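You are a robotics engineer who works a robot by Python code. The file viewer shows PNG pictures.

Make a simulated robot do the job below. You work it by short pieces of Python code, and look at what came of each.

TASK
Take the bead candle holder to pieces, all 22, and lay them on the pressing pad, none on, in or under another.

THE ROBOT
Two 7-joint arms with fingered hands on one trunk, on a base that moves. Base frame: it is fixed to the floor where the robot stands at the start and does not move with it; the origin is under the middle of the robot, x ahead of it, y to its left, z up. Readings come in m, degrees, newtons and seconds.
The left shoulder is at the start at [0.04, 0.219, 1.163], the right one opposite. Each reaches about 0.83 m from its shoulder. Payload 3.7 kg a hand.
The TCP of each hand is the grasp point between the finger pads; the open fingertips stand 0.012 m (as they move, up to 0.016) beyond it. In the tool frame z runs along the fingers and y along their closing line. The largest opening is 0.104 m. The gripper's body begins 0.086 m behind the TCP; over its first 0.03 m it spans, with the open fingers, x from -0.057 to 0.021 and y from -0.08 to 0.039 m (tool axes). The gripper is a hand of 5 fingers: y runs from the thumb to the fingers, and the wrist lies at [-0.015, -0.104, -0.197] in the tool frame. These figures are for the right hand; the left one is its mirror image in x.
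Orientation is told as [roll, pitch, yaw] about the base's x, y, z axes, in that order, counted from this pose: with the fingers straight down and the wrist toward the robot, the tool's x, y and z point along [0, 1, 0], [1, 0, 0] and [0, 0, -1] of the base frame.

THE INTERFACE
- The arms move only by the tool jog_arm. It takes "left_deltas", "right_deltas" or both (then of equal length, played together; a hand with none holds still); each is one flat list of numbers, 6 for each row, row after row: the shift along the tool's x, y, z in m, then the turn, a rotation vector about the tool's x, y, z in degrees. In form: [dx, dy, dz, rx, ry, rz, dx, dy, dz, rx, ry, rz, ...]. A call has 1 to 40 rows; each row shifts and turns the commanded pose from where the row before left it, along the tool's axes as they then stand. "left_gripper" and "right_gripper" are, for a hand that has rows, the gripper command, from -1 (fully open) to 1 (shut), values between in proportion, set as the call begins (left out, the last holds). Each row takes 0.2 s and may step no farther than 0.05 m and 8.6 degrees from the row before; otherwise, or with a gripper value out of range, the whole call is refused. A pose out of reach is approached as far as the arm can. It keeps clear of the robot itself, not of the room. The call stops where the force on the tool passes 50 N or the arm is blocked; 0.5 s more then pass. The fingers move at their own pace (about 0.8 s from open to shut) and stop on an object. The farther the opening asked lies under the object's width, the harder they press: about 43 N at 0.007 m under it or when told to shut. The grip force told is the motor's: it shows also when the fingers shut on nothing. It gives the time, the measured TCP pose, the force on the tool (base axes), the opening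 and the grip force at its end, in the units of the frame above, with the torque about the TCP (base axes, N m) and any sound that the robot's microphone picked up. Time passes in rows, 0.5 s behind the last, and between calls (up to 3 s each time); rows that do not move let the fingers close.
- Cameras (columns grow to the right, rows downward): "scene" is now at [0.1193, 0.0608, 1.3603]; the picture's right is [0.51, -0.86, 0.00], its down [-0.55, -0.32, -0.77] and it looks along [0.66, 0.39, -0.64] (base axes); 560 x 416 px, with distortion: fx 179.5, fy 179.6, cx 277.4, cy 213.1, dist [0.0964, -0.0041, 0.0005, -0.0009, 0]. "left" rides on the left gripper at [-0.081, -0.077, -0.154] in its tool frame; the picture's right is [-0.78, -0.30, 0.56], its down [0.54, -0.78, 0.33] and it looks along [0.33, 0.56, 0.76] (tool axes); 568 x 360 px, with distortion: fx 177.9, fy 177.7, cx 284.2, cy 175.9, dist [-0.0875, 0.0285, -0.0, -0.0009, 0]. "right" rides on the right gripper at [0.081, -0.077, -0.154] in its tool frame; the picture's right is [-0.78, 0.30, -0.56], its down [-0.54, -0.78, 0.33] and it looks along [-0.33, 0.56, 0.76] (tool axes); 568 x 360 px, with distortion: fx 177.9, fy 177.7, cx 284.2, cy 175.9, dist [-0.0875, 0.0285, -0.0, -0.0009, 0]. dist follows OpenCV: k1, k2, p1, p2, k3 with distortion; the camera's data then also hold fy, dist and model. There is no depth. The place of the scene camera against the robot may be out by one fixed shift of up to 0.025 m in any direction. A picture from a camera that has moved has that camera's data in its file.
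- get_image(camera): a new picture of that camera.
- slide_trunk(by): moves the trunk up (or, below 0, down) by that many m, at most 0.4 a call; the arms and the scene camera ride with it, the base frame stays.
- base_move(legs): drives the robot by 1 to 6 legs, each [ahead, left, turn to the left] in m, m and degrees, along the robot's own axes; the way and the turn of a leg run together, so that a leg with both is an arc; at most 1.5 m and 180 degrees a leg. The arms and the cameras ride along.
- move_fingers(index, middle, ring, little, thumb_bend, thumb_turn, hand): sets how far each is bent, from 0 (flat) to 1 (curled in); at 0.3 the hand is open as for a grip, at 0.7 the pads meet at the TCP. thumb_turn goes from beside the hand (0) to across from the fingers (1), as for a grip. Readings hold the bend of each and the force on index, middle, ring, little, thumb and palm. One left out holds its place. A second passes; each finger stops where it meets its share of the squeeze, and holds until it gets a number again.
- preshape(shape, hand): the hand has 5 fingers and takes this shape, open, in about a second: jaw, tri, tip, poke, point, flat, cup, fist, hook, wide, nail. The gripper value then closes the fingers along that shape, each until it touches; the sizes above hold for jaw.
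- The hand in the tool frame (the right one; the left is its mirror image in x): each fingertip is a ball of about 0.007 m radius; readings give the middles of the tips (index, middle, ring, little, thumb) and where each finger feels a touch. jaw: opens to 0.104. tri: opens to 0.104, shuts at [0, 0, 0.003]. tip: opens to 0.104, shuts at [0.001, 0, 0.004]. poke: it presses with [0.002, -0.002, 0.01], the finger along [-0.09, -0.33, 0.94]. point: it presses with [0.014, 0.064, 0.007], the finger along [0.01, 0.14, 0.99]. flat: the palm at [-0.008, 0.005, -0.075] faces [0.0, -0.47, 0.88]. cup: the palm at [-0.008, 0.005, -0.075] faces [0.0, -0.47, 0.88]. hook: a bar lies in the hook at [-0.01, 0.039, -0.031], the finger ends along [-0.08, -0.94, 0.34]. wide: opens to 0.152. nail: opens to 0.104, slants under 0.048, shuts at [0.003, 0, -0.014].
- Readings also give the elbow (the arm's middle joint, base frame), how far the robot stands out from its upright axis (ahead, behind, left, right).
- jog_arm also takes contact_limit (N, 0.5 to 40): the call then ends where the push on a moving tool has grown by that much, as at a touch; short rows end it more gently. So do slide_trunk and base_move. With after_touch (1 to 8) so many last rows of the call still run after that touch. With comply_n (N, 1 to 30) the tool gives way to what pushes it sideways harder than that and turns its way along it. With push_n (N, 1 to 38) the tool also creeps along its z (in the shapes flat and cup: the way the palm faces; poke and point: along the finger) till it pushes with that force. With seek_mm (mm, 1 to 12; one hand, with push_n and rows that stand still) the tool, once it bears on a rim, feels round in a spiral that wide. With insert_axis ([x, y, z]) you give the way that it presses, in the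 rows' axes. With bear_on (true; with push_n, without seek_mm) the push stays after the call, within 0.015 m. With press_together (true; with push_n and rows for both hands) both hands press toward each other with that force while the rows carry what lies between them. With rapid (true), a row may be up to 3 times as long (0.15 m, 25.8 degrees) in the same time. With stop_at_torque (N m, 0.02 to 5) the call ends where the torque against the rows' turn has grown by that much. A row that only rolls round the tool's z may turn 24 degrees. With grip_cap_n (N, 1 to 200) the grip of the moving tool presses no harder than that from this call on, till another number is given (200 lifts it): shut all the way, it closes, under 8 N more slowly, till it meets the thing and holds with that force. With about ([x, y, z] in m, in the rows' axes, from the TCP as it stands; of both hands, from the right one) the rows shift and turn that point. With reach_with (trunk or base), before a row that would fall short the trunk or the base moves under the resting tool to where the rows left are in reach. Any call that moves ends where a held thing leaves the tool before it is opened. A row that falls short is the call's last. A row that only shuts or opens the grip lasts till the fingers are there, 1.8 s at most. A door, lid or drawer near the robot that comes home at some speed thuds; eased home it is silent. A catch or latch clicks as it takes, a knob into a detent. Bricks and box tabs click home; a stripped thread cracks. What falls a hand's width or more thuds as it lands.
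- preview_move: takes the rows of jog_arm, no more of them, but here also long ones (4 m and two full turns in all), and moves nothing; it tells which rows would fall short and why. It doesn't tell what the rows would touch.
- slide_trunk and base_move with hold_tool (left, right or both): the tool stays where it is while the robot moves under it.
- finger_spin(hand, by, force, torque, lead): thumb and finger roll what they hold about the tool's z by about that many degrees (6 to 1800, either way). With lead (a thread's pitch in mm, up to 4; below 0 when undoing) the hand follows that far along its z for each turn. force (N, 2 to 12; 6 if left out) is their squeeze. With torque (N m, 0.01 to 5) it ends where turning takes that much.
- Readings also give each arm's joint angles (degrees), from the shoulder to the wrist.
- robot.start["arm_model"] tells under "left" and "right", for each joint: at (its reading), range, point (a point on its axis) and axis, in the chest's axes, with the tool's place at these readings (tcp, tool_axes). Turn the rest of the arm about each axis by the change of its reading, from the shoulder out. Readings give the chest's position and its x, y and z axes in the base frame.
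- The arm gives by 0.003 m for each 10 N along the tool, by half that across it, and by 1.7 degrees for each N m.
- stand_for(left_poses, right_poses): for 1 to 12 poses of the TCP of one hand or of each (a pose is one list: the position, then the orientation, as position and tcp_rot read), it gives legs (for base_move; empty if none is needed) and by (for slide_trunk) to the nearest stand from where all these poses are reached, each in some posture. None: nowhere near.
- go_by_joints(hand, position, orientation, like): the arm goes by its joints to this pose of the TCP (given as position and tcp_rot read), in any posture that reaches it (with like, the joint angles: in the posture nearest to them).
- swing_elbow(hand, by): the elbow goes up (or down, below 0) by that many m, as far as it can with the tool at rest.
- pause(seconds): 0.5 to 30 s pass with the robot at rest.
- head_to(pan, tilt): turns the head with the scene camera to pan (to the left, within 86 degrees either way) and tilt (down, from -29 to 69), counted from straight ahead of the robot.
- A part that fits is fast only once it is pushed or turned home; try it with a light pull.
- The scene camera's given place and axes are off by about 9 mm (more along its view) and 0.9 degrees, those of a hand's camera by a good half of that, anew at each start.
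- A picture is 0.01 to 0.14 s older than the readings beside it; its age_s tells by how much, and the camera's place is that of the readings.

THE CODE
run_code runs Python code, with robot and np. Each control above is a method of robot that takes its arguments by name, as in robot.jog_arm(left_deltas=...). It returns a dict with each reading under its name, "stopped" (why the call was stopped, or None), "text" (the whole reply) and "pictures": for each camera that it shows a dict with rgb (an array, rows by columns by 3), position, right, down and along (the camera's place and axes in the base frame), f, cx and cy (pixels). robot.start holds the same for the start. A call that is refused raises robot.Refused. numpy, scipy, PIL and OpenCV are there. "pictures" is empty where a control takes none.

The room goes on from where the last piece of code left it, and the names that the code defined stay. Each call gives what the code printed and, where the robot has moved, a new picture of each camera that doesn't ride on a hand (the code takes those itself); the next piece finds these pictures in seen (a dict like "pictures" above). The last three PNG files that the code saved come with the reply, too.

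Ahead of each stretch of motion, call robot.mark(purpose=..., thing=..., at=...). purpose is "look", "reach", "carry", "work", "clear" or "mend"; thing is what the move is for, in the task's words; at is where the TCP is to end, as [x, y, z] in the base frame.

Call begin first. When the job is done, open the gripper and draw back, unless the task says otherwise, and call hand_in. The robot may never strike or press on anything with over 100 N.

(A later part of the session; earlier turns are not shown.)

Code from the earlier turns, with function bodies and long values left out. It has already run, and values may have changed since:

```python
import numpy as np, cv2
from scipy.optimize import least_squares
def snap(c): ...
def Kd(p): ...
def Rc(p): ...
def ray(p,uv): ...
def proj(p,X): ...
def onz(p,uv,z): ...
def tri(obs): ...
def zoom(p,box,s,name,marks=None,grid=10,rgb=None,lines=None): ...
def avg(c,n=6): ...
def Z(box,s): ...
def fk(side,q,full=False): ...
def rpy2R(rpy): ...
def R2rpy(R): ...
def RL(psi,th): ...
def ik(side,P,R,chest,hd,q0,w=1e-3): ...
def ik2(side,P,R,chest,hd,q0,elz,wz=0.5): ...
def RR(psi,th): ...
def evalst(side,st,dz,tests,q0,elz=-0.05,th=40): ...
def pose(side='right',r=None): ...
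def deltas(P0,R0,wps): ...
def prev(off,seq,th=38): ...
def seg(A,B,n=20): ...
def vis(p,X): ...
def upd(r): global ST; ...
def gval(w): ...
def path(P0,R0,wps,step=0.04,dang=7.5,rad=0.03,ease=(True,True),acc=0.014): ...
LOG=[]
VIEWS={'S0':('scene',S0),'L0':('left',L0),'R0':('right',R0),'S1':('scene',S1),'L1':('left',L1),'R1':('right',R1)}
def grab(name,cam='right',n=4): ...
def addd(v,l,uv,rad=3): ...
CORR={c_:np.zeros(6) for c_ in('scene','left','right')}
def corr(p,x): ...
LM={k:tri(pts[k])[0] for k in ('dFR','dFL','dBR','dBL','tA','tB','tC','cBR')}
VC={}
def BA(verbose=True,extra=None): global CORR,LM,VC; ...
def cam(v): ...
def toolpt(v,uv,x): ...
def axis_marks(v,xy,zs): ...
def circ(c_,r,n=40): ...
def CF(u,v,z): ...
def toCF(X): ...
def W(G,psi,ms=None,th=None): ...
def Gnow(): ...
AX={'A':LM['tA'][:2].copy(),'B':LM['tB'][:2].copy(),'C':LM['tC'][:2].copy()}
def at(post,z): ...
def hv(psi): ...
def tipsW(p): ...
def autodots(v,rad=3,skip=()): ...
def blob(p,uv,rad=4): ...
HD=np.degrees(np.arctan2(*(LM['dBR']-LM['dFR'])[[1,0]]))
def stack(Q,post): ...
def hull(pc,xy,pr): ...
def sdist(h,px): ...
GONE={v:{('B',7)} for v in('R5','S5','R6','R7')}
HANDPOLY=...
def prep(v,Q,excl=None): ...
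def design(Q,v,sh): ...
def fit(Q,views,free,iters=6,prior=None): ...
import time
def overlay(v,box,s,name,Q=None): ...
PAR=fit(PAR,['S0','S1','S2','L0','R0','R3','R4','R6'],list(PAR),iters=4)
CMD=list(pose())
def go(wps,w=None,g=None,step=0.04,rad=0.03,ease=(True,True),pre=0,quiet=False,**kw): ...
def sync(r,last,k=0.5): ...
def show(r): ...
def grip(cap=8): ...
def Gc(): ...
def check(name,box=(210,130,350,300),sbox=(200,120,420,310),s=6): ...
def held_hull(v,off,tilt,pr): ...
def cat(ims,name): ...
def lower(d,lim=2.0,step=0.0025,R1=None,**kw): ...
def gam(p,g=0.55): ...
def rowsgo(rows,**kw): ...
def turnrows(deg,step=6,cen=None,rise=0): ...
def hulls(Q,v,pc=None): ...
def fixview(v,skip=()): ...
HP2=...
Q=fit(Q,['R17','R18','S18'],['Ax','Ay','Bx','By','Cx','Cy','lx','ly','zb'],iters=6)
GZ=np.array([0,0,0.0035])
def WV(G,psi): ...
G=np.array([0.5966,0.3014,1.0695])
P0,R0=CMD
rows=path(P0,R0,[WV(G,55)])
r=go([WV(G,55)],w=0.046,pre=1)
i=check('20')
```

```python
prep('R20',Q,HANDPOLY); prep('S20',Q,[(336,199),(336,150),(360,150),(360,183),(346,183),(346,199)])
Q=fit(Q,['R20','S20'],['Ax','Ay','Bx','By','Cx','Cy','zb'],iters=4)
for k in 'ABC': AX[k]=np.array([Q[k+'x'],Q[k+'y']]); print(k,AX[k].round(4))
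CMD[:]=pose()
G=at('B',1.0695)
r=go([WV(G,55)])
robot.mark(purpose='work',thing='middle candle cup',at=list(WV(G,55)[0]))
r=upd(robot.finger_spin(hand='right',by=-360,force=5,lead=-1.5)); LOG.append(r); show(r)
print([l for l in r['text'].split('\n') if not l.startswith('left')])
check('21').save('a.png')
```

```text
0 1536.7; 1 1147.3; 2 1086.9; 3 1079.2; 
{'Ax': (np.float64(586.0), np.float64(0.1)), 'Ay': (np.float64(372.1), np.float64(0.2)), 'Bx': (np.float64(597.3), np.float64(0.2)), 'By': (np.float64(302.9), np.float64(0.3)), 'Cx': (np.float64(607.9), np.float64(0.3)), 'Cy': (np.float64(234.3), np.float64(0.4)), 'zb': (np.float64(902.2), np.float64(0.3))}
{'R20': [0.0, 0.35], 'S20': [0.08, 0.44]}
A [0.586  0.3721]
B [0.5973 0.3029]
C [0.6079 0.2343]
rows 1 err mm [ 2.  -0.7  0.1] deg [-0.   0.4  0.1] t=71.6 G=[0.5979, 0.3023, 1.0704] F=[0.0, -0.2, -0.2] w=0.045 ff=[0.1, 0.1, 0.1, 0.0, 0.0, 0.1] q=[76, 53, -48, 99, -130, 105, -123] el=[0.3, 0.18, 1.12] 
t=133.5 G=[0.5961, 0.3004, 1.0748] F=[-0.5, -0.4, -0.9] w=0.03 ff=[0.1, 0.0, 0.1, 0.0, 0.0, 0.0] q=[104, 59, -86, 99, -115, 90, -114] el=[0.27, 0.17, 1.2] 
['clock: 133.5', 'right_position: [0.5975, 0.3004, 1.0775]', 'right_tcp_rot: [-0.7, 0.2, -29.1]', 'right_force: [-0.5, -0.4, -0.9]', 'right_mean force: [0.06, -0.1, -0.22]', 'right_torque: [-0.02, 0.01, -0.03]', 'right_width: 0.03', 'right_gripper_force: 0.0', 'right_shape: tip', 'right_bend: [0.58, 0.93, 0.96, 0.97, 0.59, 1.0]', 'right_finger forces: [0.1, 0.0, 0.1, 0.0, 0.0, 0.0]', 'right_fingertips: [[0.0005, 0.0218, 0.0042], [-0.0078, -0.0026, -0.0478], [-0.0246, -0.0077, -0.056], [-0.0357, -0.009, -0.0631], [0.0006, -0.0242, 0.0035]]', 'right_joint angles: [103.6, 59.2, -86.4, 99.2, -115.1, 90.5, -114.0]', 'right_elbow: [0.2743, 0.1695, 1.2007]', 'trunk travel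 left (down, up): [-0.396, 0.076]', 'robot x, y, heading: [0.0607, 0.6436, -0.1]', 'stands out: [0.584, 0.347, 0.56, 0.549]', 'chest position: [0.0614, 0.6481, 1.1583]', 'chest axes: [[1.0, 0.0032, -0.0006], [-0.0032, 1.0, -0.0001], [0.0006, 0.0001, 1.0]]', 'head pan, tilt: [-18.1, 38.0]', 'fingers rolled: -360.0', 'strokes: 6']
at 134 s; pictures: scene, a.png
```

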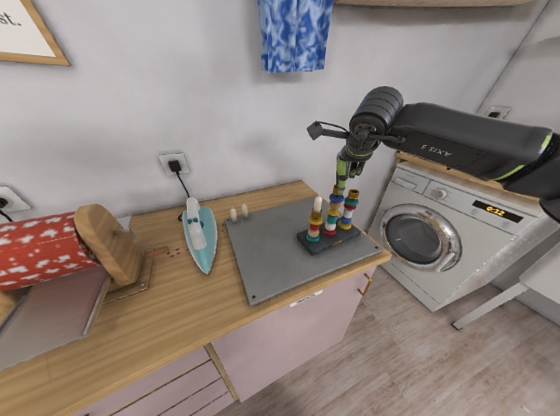

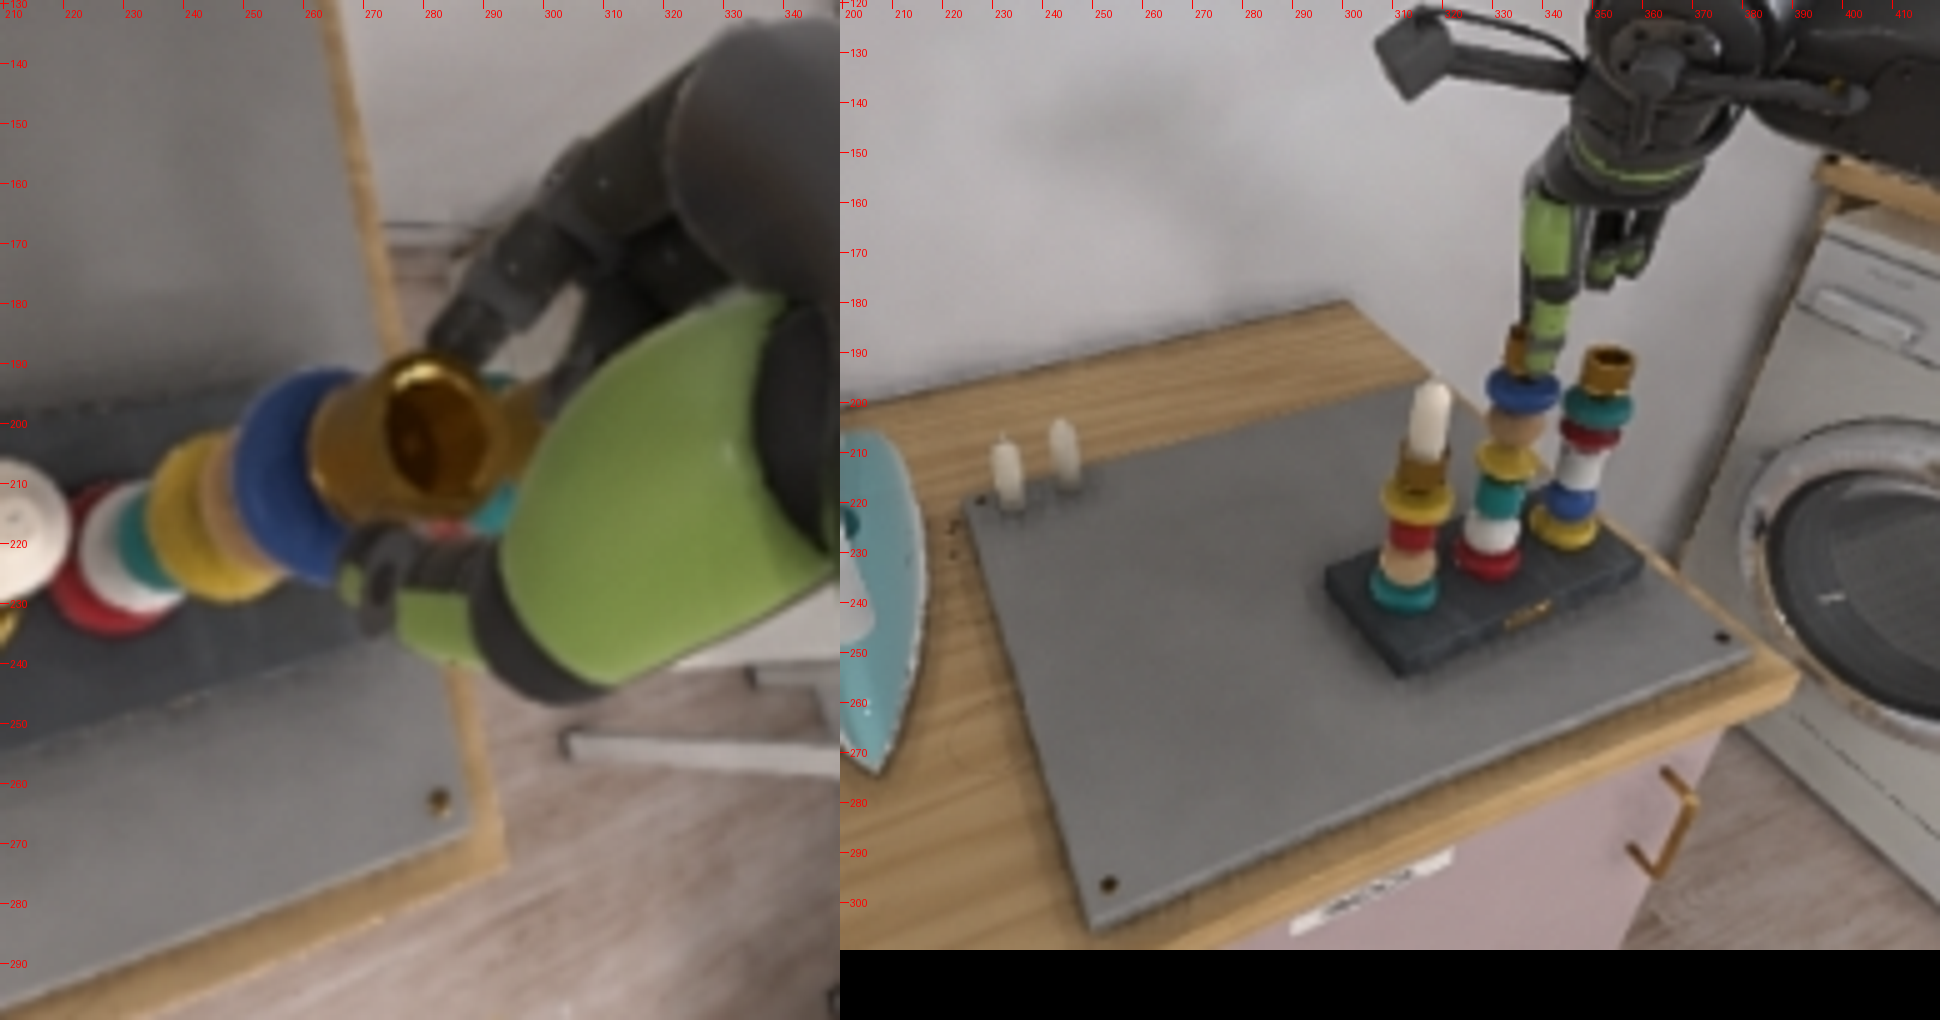

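```python
_stack=stack
def stack(Q,post):
    out=[]; e=0
    for t,pr,z0,z1 in _stack(Q,post):
        if t=='cup': e=Q.get(post+'g',0)
        out.append((t,pr+[0,e],z0+e,z1+e))
    return out
GONE['R21']=GONE['S21']={('B',7),('C',6)}
VIEWS['R21'][1]['rgb']=avg('right',8)['rgb']; VIEWS['S21'][1]['rgb']=avg('scene',8)['rgb']
print(fixview('R21'),fixview('S21',skip=('dBR',)))
HP3=np.array([(279,186),(280,180),(300,150),(325,128),(352,126),(450,185),(568,195),(568,360),(415,360),(385,285),(345,235),(305,250),(285,244),(270,240),(263,226),(268,214),(292,214),(298,200),(292,190)],np.int32)
Q['Bg']=0.;Q['Cg']=0.
prep('R21',Q,HP3)
for v in('R20','R21'):
    Qx=fit(Q,[v],['Ax','Ay','Bx','By','Cx','Cy','Bg'],iters=5)
ims=[overlay(v,(240,178,305,235),12,None,Q) for v in('R20','R21')]; cat(ims,'a.png')
ims=[zoom(VIEWS[v][1],(325,178,362,210),18,None) for v in('S19','S20','S21')]; cat(ims,'b.png')
```

```text
(['dFR', 'dBR'], array([ 0. ,  0.4, -0. ])) (['dFR', 'dFL', 'dBL'], array([-0.1,  0.2, -0.1]))
0 787.6; 1 695.8; 2 693.0; 3 692.8; 4 692.7; 
{'Ax': (np.float64(586.0), np.float64(0.1)), 'Ay': (np.float64(372.5), np.float64(0.2)), 'Bx': (np.float64(597.2), np.float64(0.2)), 'By': (np.float64(303.9), np.float64(0.3)), 'Cx': (np.float64(608.6), np.float64(0.5)), 'Cy': (np.float64(236.4), np.float64(1.1)), 'Bg': (np.float64(2.0), np.float64(0.3))}
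{'R20': [0.38, 0.36]}
0 696.2; 1 653.0; 2 644.2; 3 641.9; 4 641.2; 
{'Ax': (np.float64(586.5), np.float64(0.1)), 'Ay': (np.float64(371.7), np.float64(0.2)), 'Bx': (np.float64(597.5), np.float64(0.2)), 'By': (np.float64(302.8), np.float64(0.3)), 'Cx': (np.float64(608.1), np.float64(1.0)), 'Cy': (np.float64(233.4), np.float64(1.7)), 'Bg': (np.float64(2.9), np.float64(0.3))}
{'R21': [-0.14, 0.25]}
at 134 s; pictures: a.png, b.png
```

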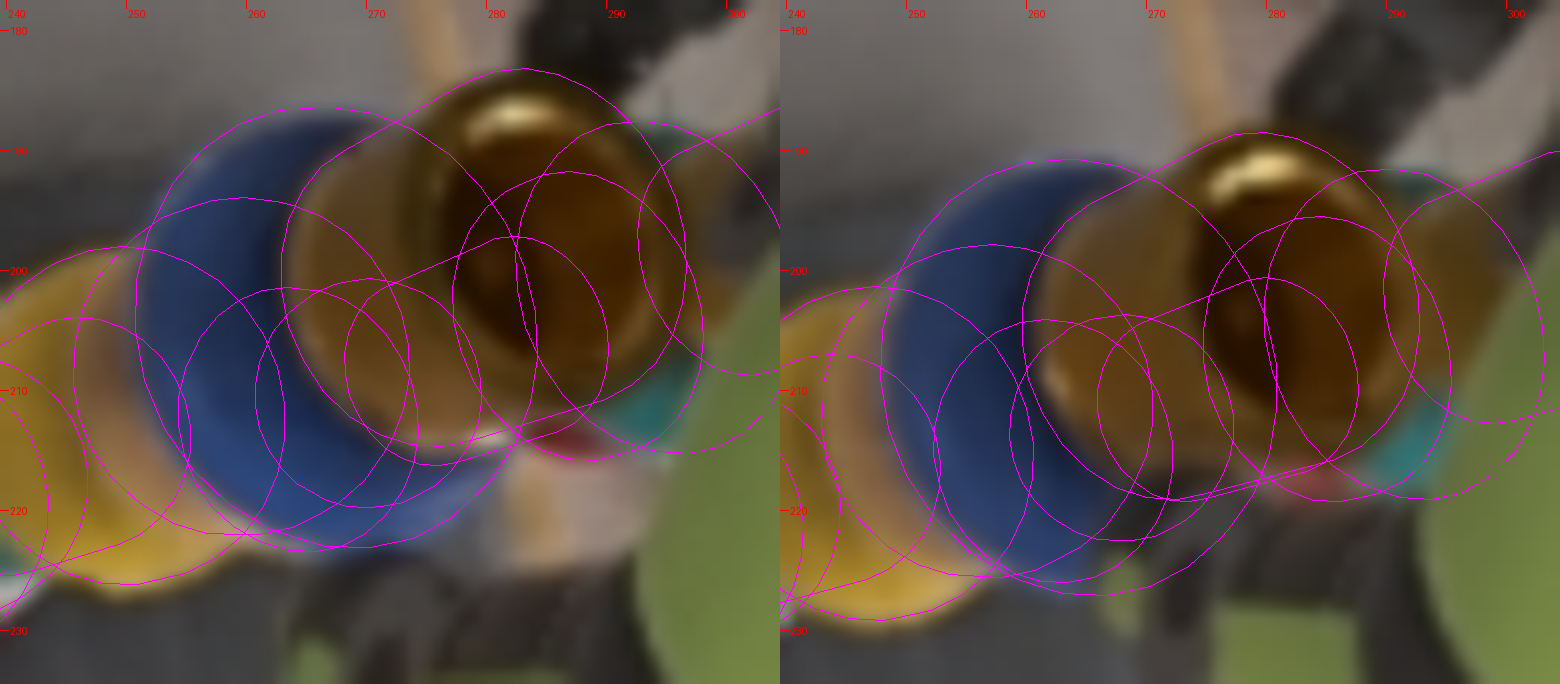

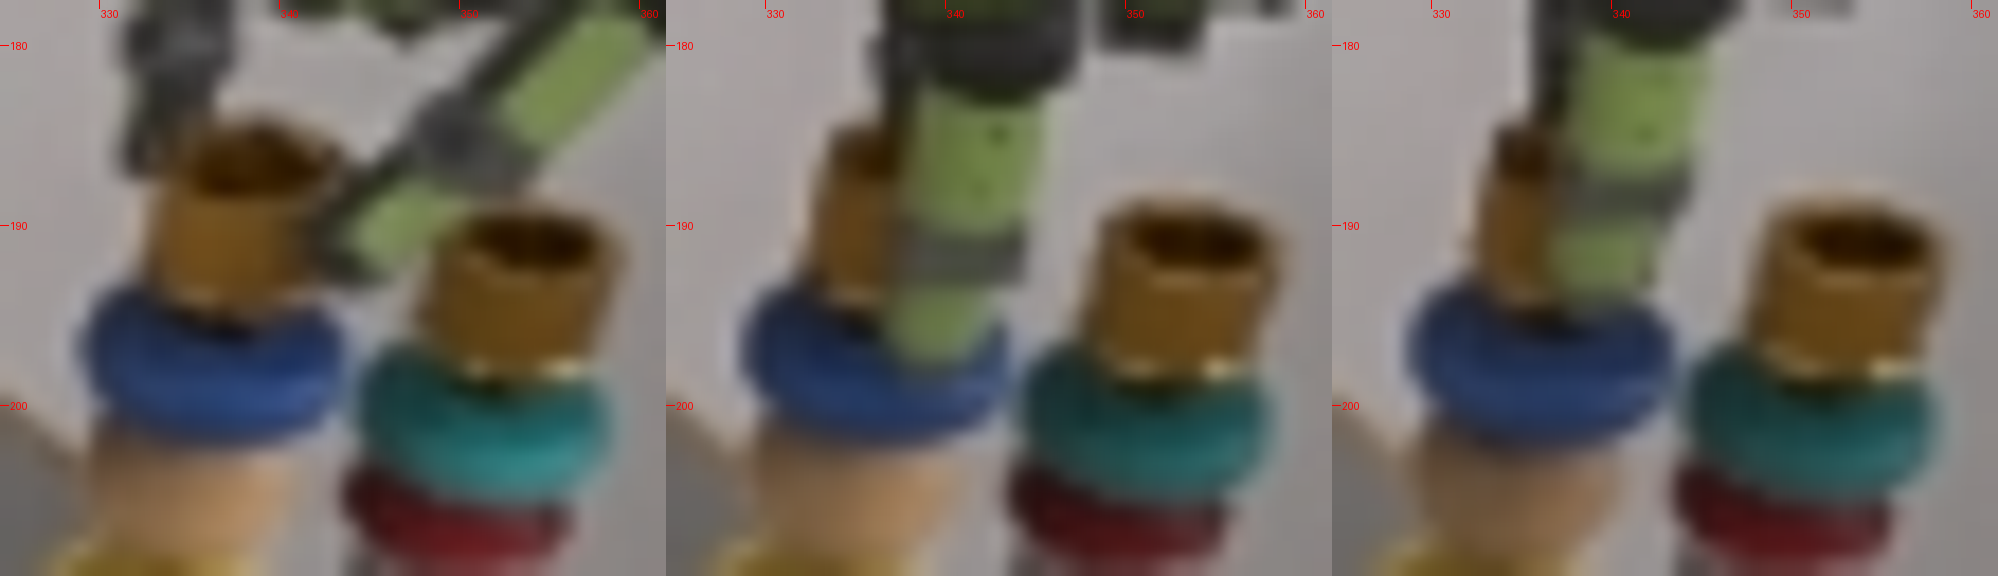

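```python
Q['cupI']=0.0112; Q['Bdx']=0.;Q['Bdy']=0.
def hulls(Q,v,pc=None):
    pc=pc or cam(v); out=[]
    order=sorted('ABC',key=lambda k:-np.hypot(Q[k+'x']-pc['position'][0],Q[k+'y']-pc['position'][1]))
    for k in order:
        st=stack(Q,k)
        for i,(t,pr,z0,z1) in enumerate(st):
            if (k,i) in GONE.get(v,()): continue
            f=((z0+z1)/2-0.9)/0.17; xy=(Q[k+'x']+Q['lx']*f,Q[k+'y']+Q['ly']*f)
            out.append(((k,i),hull(pc,xy,pr)))
            if t=='cup' and (k,i+1) in GONE.get(v,()):
                out.append(((k,'in'),hull(pc,xy,np.array([[Q['cupI'],z1]]))))
    return out
PAR.update(cupI=0.0112,Bg=0.,Cg=0.)
for v in('R12','R13','R19'): GONE[v]={('B',7),('C',6)}
for v in('R8','R9','R12','R13','R19'): print(v,fixview(v))
prep('R8',PAR,HANDPOLY); prep('R12',PAR,HANDPOLY); prep('R9',PAR,np.array([(260,180),(300,150),(325,128),(352,126),(450,185),(568,195),(568,360),(415,360),(385,285),(345,235),(305,248),(285,240),(260,238)],np.int32)); prep('R13',PAR,HP3); prep('R19',Q,HP3)
P2=fit(PAR,['R8','R9','R12','R13'],['Ax','Ay','Bx','By','Cx','Cy','cupI','cupR','cupH','cupG'],iters=5)
for k in('cupI','cupR','cupH','cupG'): Q[k]=P2[k]
Q['zb']=PAR['zb']
for v,Qb in(('R12',P2),('R13',P2),('R17',Q),('R18',Q),('R19',Q),('R20',Q),('R21',Q)):
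    print(v); Qx=fit(Qb,[v],['Ax','Ay','Bx','By','lx','ly','Bg'] if v in('R17','R18','R19') else ['Ax','Ay','Bx','By','Bg'],iters=5)
```

```text
R8 (['dFR', 'dBR'], array([-0.4, -0. ,  0.5]))
R9 (['dFR', 'dBR'], array([-0.3, -0.7,  0.6]))
R12 (['dFR', 'dBR'], array([ 0.1, -0.4,  0. ]))
R13 (['dBR'], array([0.5, 0.1, 0.1]))
R19 (['dFR', 'dFL'], array([-0.3, -0.4,  0.4]))
0 3141.1; 1 2560.9; 2 2534.9; 3 2530.4; 4 2529.3; 
{'Ax': (np.float64(584.6), np.float64(0.1)), 'Ay': (np.float64(370.8), np.float64(0.1)), 'Bx': (np.float64(591.5), np.float64(0.1)), 'By': (np.float64(301.2), np.float64(0.1)), 'Cx': (np.float64(598.3), np.float64(0.2)), 'Cy': (np.float64(231.7), np.float64(0.1)), 'cupI': (np.float64(11.0), np.float64(0.0)), 'cupR': (np.float64(15.6), np.float64(0.1)), 'cupH': (np.float64(23.3), np.float64(0.6)), 'cupG': (np.float64(7.3), np.float64(0.6))}
{'R8': [-0.03, 0.11], 'R9': [0.02, 0.13], 'R12': [-0.03, 0.24], 'R13': [-0.42, 0.12]}
R12
0 364.7; 1 341.5; 2 339.4; 3 339.3; 4 339.3; 
{'Ax': (np.float64(584.1), np.float64(0.2)), 'Ay': (np.float64(370.5), np.float64(0.2)), 'Bx': (np.float64(590.8), np.float64(0.3)), 'By': (np.float64(301.0), np.float64(0.3)), 'Bg': (np.float64(0.1), np.float64(0.6))}
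{'R12': [-0.4, 0.02]}
R13
0 598.3; 1 522.0; 2 519.7; 3 519.4; 4 519.4; 
{'Ax': (np.float64(585.0), np.float64(0.2)), 'Ay': (np.float64(371.1), np.float64(0.2)), 'Bx': (np.float64(591.8), np.float64(0.3)), 'By': (np.float64(301.7), np.float64(0.2)), 'Bg': (np.float64(0.6), np.float64(0.4))}
{'R13': [-0.07, 0.19]}
R17
0 873.6; 1 574.5; 2 447.8; 3 436.2; 4 434.5; 
{'Ax': (np.float64(585.7), np.float64(0.3)), 'Ay': (np.float64(370.4), np.float64(0.3)), 'Bx': (np.float64(596.8), np.float64(0.3)), 'By': (np.float64(301.5), np.float64(0.4)), 'lx': (np.float64(-0.6), np.float64(0.2)), 'ly': (np.float64(-0.4), np.float64(0.2)), 'Bg': (np.float64(-0.2), np.float64(0.5))}
{'R17': [-0.15, -0.02]}
R18
0 573.0; 1 420.1; 2 400.5; 3 398.8; 4 398.5; 
{'Ax': (np.float64(585.4), np.float64(0.3)), 'Ay': (np.float64(370.6), np.float64(0.3)), 'Bx': (np.float64(596.2), np.float64(0.3)), 'By': (np.float64(301.8), np.float64(0.4)), 'lx': (np.float64(-0.7), np.float64(0.3)), 'ly': (np.float64(0.0), np.float64(0.2)), 'Bg': (np.float64(0.1), np.float64(0.5))}
{'R18': [-0.42, -0.12]}
R19
0 742.0; 1 644.4; 2 637.5; 3 636.6; 4 636.4; 
{'Ax': (np.float64(585.9), np.float64(0.1)), 'Ay': (np.float64(372.5), np.float64(0.1)), 'Bx': (np.float64(596.8), np.float64(0.1)), 'By': (np.float64(303.5), np.float64(0.1)), 'lx': (np.float64(0.3), np.float64(0.2)), 'ly': (np.float64(-0.2), np.float64(0.1)), 'Bg': (np.float64(-0.5), np.float64(0.4))}
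{'R19': [0.31, 0.39]}
R20
0 772.9; 1 686.2; 2 677.7; 3 669.8; 4 657.5; 
{'Ax': (np.float64(586.0), np.float64(0.1)), 'Ay': (np.float64(372.2), np.float64(0.1)), 'Bx': (np.float64(597.1), np.float64(0.2)), 'By': (np.float64(303.2), np.float64(0.2)), 'Bg': (np.float64(4.6), np.float64(0.3))}
{'R20': [0.27, 0.2]}
R21
0 673.3; 1 597.0; 2 576.5; 3 573.1; 4 572.3; 
{'Ax': (np.float64(586.5), np.float64(0.1)), 'Ay': (np.float64(371.3), np.float64(0.2)), 'Bx': (np.float64(597.2), np.float64(0.2)), 'By': (np.float64(302.2), np.float64(0.3)), 'Bg': (np.float64(2.6), np.float64(0.3))}
{'R21': [-0.25, 0.05]}
at 134 s; pictures: none, as the robot has not moved
```

```python
def warp(vsrc,vdst,box,z,s=1):
    x0,y0,x1,y1=box; xs=np.arange(x0,x1,1/s); ys=np.arange(y0,y1,1/s); xx,yy=np.meshgrid(xs,ys)
    X=onz(cam(vdst),np.c_[xx.ravel(),yy.ravel()],z); uv=proj(cam(vsrc),X).astype(np.float32).reshape(len(ys),len(xs),2)
    return uv
def pshift(vsrc,vdst,box,z):
    uv=warp(vsrc,vdst,box,z); x0,y0,x1,y1=box
    A=np.sqrt(VIEWS[vsrc][1]['rgb'].astype(np.float32)); B=np.sqrt(VIEWS[vdst][1]['rgb'].astype(np.float32))[y0:y1,x0:x1]
    from scipy.ndimage import map_coordinates
    def f(x):
        w=np.stack([map_coordinates(A[:,:,k],[uv[...,1]-x[1],uv[...,0]-x[0]],order=3) for k in range(3)],-1)
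        return (w*x[2]+x[3]-B).ravel()
    s=least_squares(f,[0,0,1,0],diff_step=None,loss='soft_l1',f_scale=0.5); return s.x[:2].round(2)
for n,box,z in(('cup bottom edge',(256,192,270,216),1.057),('rim left/top',(268,186,284,212),1.079),('rim all',(270,186,294,216),1.079),('blue left',(244,196,256,222),1.042),('blue top',(254,187,268,196),1.042),('saucer',(231,204,241,230),0.989),('red',(214,212,226,236),0.907),('candle',(200,202,224,222),1.06)):
    print(n,pshift('R20','R21',box,z))
print('px per mm up',proj(cam('R21'),at('B',1.071))-proj(cam('R21'),at('B',1.070)))
cat([zoom(VIEWS[v][1],(240,178,305,235),12,None,rgb=gam(VIEWS[v][1])) for v in('R20','R21')],'a.png')
```

```text
cup bottom edge [ 0.43 -0.23]
rim left/top [ 0.95 -0.81]
rim all [ 0.79 -0.65]
blue left [ 0.11 -0.07]
blue top [ 0.01 -0.01]
saucer [ 0.05 -0.47]
red [-0.08  0.05]
candle [ 0.52 -0.72]
px per mm up [ 0.48079523 -0.18592986]
at 134 s; pictures: a.png
```

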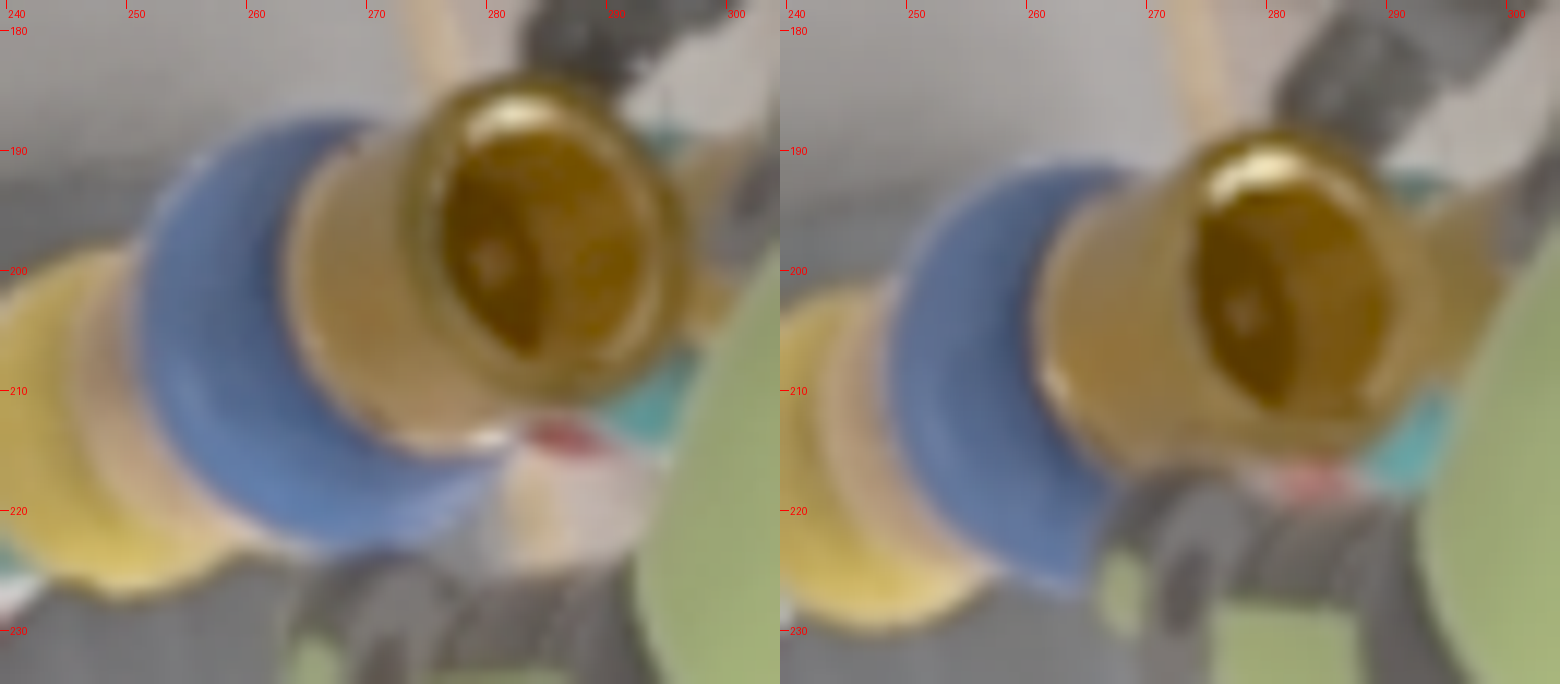

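```python
L=[('floor bump',(274,198,283,210),1.061),('inner left edge',(270,195,277,208),1.079),('inner right',(285,196,293,212),1.079),('cup bottom left',(257,198,266,212),1.056),('cup bottom top',(262,191,272,199),1.056),
('blue left',(244,198,254,220),1.042),('blue bottom',(250,218,263,229),1.042),('blue top',(252,187,266,197),1.042),('wood ball',(238,204,247,224),1.02),('saucer top',(236,198,248,208),0.989),('saucer bot',(236,222,252,233),0.989),('teal',(225,210,234,228),0.96),('white',(219,216,230,232),0.93),('red',(215,222,234,238),0.907),
('A candle',(205,202,224,230),1.06),('A yellow',(185,228,216,248),0.982),('base front',(200,240,262,262),0.90),('base back',(205,188,250,202),0.90),('dot',(277,257,289,269),0.874),('C teal',(286,210,296,221),1.008)]
for n,box,z in L: print(n,pshift('R20','R21',box,z))
cat([zoom(VIEWS[v][1],(140,170,305,285),6,None,rgb=gam(VIEWS[v][1],0.7)) for v in('R20','R21')],'a.png')
```

```text
floor bump [ 1.01 -0.19]
inner left edge [ 0.4  -0.13]
inner right [ 1.27 -0.59]
cup bottom left [ 0.51 -0.04]
cup bottom top [ 0.41 -0.12]
blue left [ 0.03 -0.52]
blue bottom [ 0.02 -0.56]
blue top [ 0.   -0.01]
wood ball [ 0.01 -0.01]
saucer top [ 0.04 -0.02]
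saucer bot [ 0.01 -0.1 ]
teal [ 0.11 -0.18]
white [-0.02 -0.12]
red [-0.01 -0.  ]
A candle [ 0.46 -0.66]
A yellow [-0.   -0.03]
base front [0.01 0.  ]
base back [-0.03 -0.01]
dot [-0.   -0.23]
C teal [0.03 0.07]
at 134 s; pictures: a.png
```

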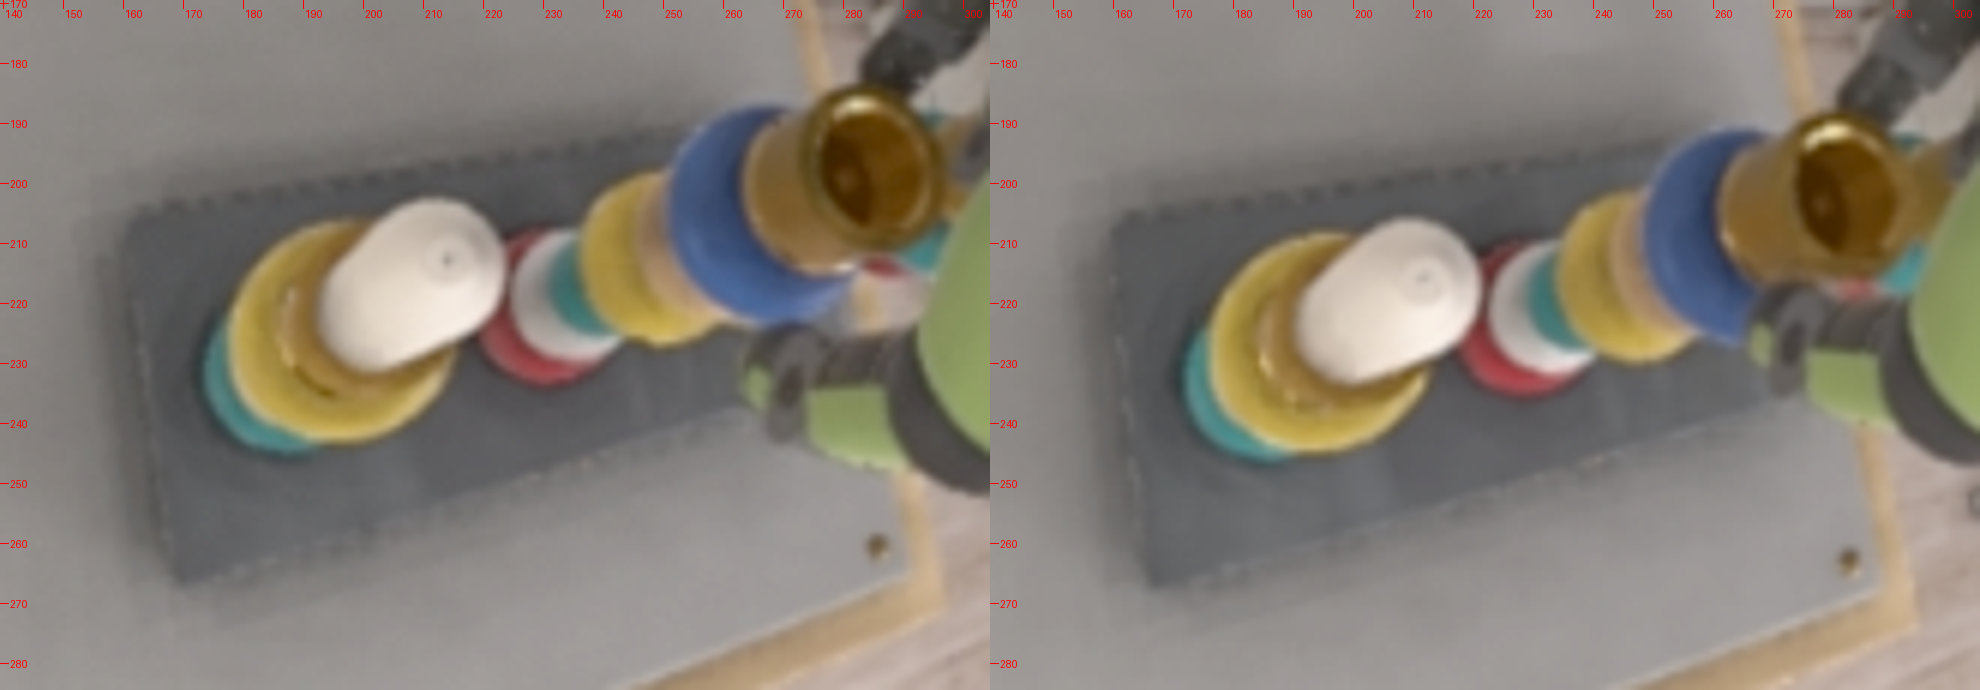

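```python
from scipy.ndimage import map_coordinates, gaussian_filter
def pshift(vsrc,vdst,box,z):
    uv=warp(vsrc,vdst,box,z).astype(float); x0,y0,x1,y1=box
    A=gaussian_filter(np.sqrt(VIEWS[vsrc][1]['rgb'].astype(float)),(0.5,0.5,0)); B=gaussian_filter(np.sqrt(VIEWS[vdst][1]['rgb'].astype(float)),(0.5,0.5,0))[y0:y1,x0:x1]
    xa,ya=int(uv[...,0].min())-6,int(uv[...,1].min())-6; A=A[ya:int(uv[...,1].max())+8,xa:int(uv[...,0].max())+8]
    def f(x):
        w=np.stack([map_coordinates(A[:,:,k],[uv[...,1]-x[1]-ya,uv[...,0]-x[0]-xa],order=3) for k in range(3)],-1)
        return (w*x[2]+x[3]-B).ravel()
    s=least_squares(f,[0.01,0.01,1,0.01],loss='soft_l1',f_scale=0.5)
    sd=np.sqrt(np.diag(np.linalg.inv(s.jac.T@s.jac))*np.mean(s.fun**2)*4)
    return s.x[:2].round(2),sd[:2].round(2)
for n,box,z in L+[('A cup',(183,215,194,238),1.0),('A teal',(169,226,180,246),0.907),('base L',(155,200,170,272),0.9)]: print(n,*pshift('R20','R21',box,z))
```

```text
floor bump [ 1.1  -0.29] [0.06 0.1 ]
inner left edge [ 1.16 -1.2 ] [0.16 0.25]
inner right [ 1.56 -0.66] [0.12 0.14]
cup bottom left [ 0.71 -0.3 ] [0.03 0.11]
cup bottom top [ 1.07 -0.55] [0.1  0.07]
blue left [ 0.53 -0.67] [0.08 0.1 ]
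blue bottom [ 0.37 -0.58] [0.16 0.09]
blue top [ 0.25 -0.19] [0.11 0.06]
wood ball [ 0.28 -0.76] [0.11 0.13]
saucer top [ 0.37 -0.35] [0.13 0.09]
saucer bot [ 0.14 -0.27] [0.07 0.05]
teal [ 0.4  -0.57] [0.09 0.08]
white [-0.11 -0.37] [0.05 0.09]
red [ 0.   -0.05] [0.06 0.06]
A candle [ 0.62 -0.88] [0.03 0.03]
A yellow [ 0.17 -0.22] [0.06 0.04]
base front [ 0.21 -0.08] [0.05 0.03]
base back [ 1.1  -0.63] [0.14 0.06]
dot [-0.06 -0.16] [0.03 0.03]
C teal [0.66 0.5 ] [0.46 0.42]
A cup [-0.12 -0.17] [0.07 0.13]
A teal [-0.12 -0.21] [0.04 0.07]
base L [ 0.13 -0.79] [0.05 0.06]
at 134 s; pictures: none, as the robot has not moved
```

```python
CMD[:]=pose()
AX['B']=np.array([0.5972,0.3026])
G=at('B',1.0695)
r=go([WV(G,55)])
def spin(by,lead=-1.0,force=5):
    t0=time.time(); r=upd(robot.finger_spin(hand='right',by=by,force=force,lead=lead)); LOG.append(r); show(r); CMD[:]=pose()
    print(r['right_position'],r['right_tcp_rot'],r.get('right_touch'),r['text'].split('head pan')[1][20:], 'wall',round(time.time()-t0)); return r
r=spin(-720)
check('22').save('a.png')
```

```text
rows 1 err mm [ 0.7  0.  -0.5] deg [-0.2 -0.1  0.2] t=134.1 G=[0.5966, 0.3027, 1.0698] F=[-0.2, -0.9, 0.3] w=0.0298 ff=[0.1, 0.0, 0.1, 0.0, 0.0, 0.0] q=[103, 60, -86, 100, -116, 90, -113] el=[0.27, 0.17, 1.2] 
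t=196.7 G=[0.598, 0.2994, 1.0729] F=[-0.2, -0.7, 0.7] w=0.0333 ff=[0.0, 0.0, 0.1, 0.0, 0.0, 0.0] q=[101, 64, -83, 98, -109, 80, -136] el=[0.26, 0.15, 1.19] 
[0.5993, 0.2998, 1.0756] [-0.7, 0.3, -9.3] None ]
fingers rolled: -380.0
strokes: 6 wall 100
at 197 s; pictures: scene, a.png
```

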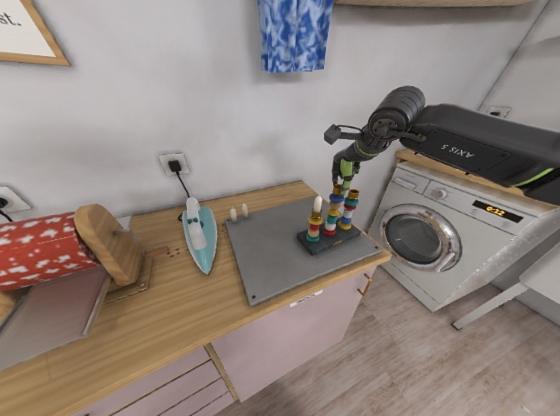

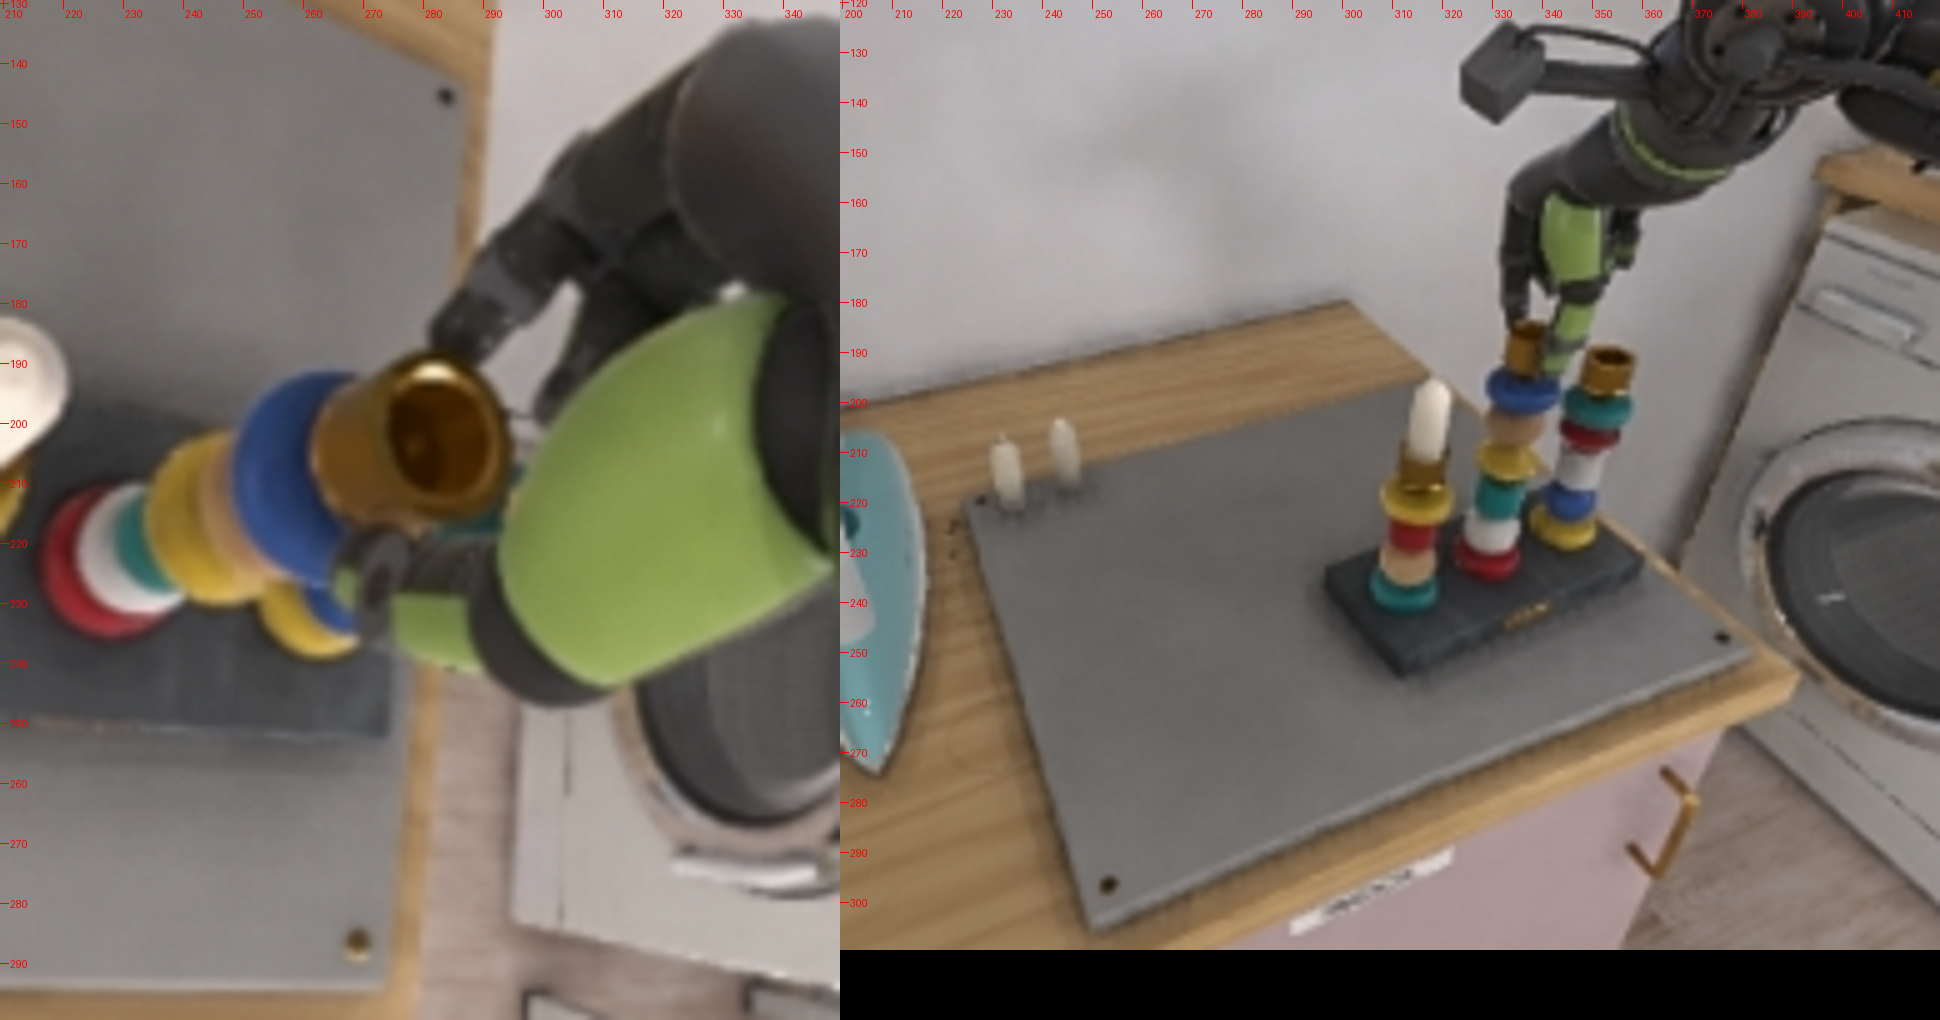

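```python
print(r['text'][-700:]); print(r['stopped'])
GONE['R22']=GONE['S22']={('B',7),('C',6)}
VIEWS['R22'][1]['rgb']=avg('right',8)['rgb']; VIEWS['S22'][1]['rgb']=avg('scene',8)['rgb']
print(fixview('R22'),fixview('S22',skip=('dBR',)))
prep('R22',Q,HP3); Q['Bg']=0.002
Qx=fit(Q,['R22'],['Ax','Ay','Bx','By','Bg'],iters=5)
Qx['Bg']=0
cat([overlay('R22',(240,178,305,235),12,None,Qx),overlay('R21',(240,178,305,235),12,None,dict(Qx,Bx=0.5972,By=0.3025))],'a.png')
ims=[zoom(VIEWS[v][1],(325,178,362,210),18,None) for v in('S19','S22')]; cat(ims,'b.png')
for n,box,z in(('cup top',(331,182,340,190),1.079),('cup bottom',(330,191,339,198),1.056),('blue',(327,195,337,204),1.042),('C cup',(346,186,360,200),1.035),('saucer',(325,207,340,216),0.99)):
    print(n,*pshift('S19','S22',box,z))
```

```text
0.1
right_shape: tip
right_bend: [0.57, 0.93, 0.95, 0.97, 0.58, 1.0]
right_finger forces: [0.0, 0.0, 0.1, 0.0, 0.0, 0.0]
right_fingertips: [[-0.0001, 0.0243, 0.0033], [-0.0091, -0.0038, -0.0466], [-0.0247, -0.0071, -0.0564], [-0.0362, -0.0082, -0.0632], [-0.0001, -0.0249, 0.0034]]
right_joint angles: [101.4, 63.6, -83.4, 98.5, -108.6, 79.8, -135.8]
right_elbow: [0.2555, 0.151, 1.1907]
trunk travel left (down, up): [-0.396, 0.076]
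robot x, y, heading: [0.0607, 0.6436, -0.1]
stands out: [0.589, 0.347, 0.56, 0.562]
chest position: [0.0613, 0.648, 1.1583]
chest axes: [[1.0, 0.0032, -0.0005], [-0.0032, 1.0, 0.0], [0.0005, 0.0, 1.0]]
head pan, tilt: [-18.1, 38.0]
fingers rolled: -380.0
strokes: 6
None
(['dFR', 'dBR'], array([ 0. , -0.4,  0. ])) (['dFR', 'dFL', 'dBL'], array([-0.1,  0.1, -0.1]))
0 891.0; 1 692.6; 2 663.6; 3 658.3; 4 656.6; 
{'Ax': (np.float64(585.8), np.float64(0.1)), 'Ay': (np.float64(371.1), np.float64(0.1)), 'Bx': (np.float64(596.8), np.float64(0.2)), 'By': (np.float64(302.0), np.float64(0.2)), 'Bg': (np.float64(3.1), np.float64(0.3))}
{'R22': [-0.4, -0.02]}
cup top [ 0.67 -0.51] [0.18 0.18]
cup bottom [ 0.19 -0.17] [0.09 0.07]
blue [-0.07  0.22] [0.07 0.08]
C cup [-0.14  0.02] [0.14 0.1 ]
saucer [0.34 0.27] [0.16 0.13]
at 197 s; pictures: a.png, b.png
```

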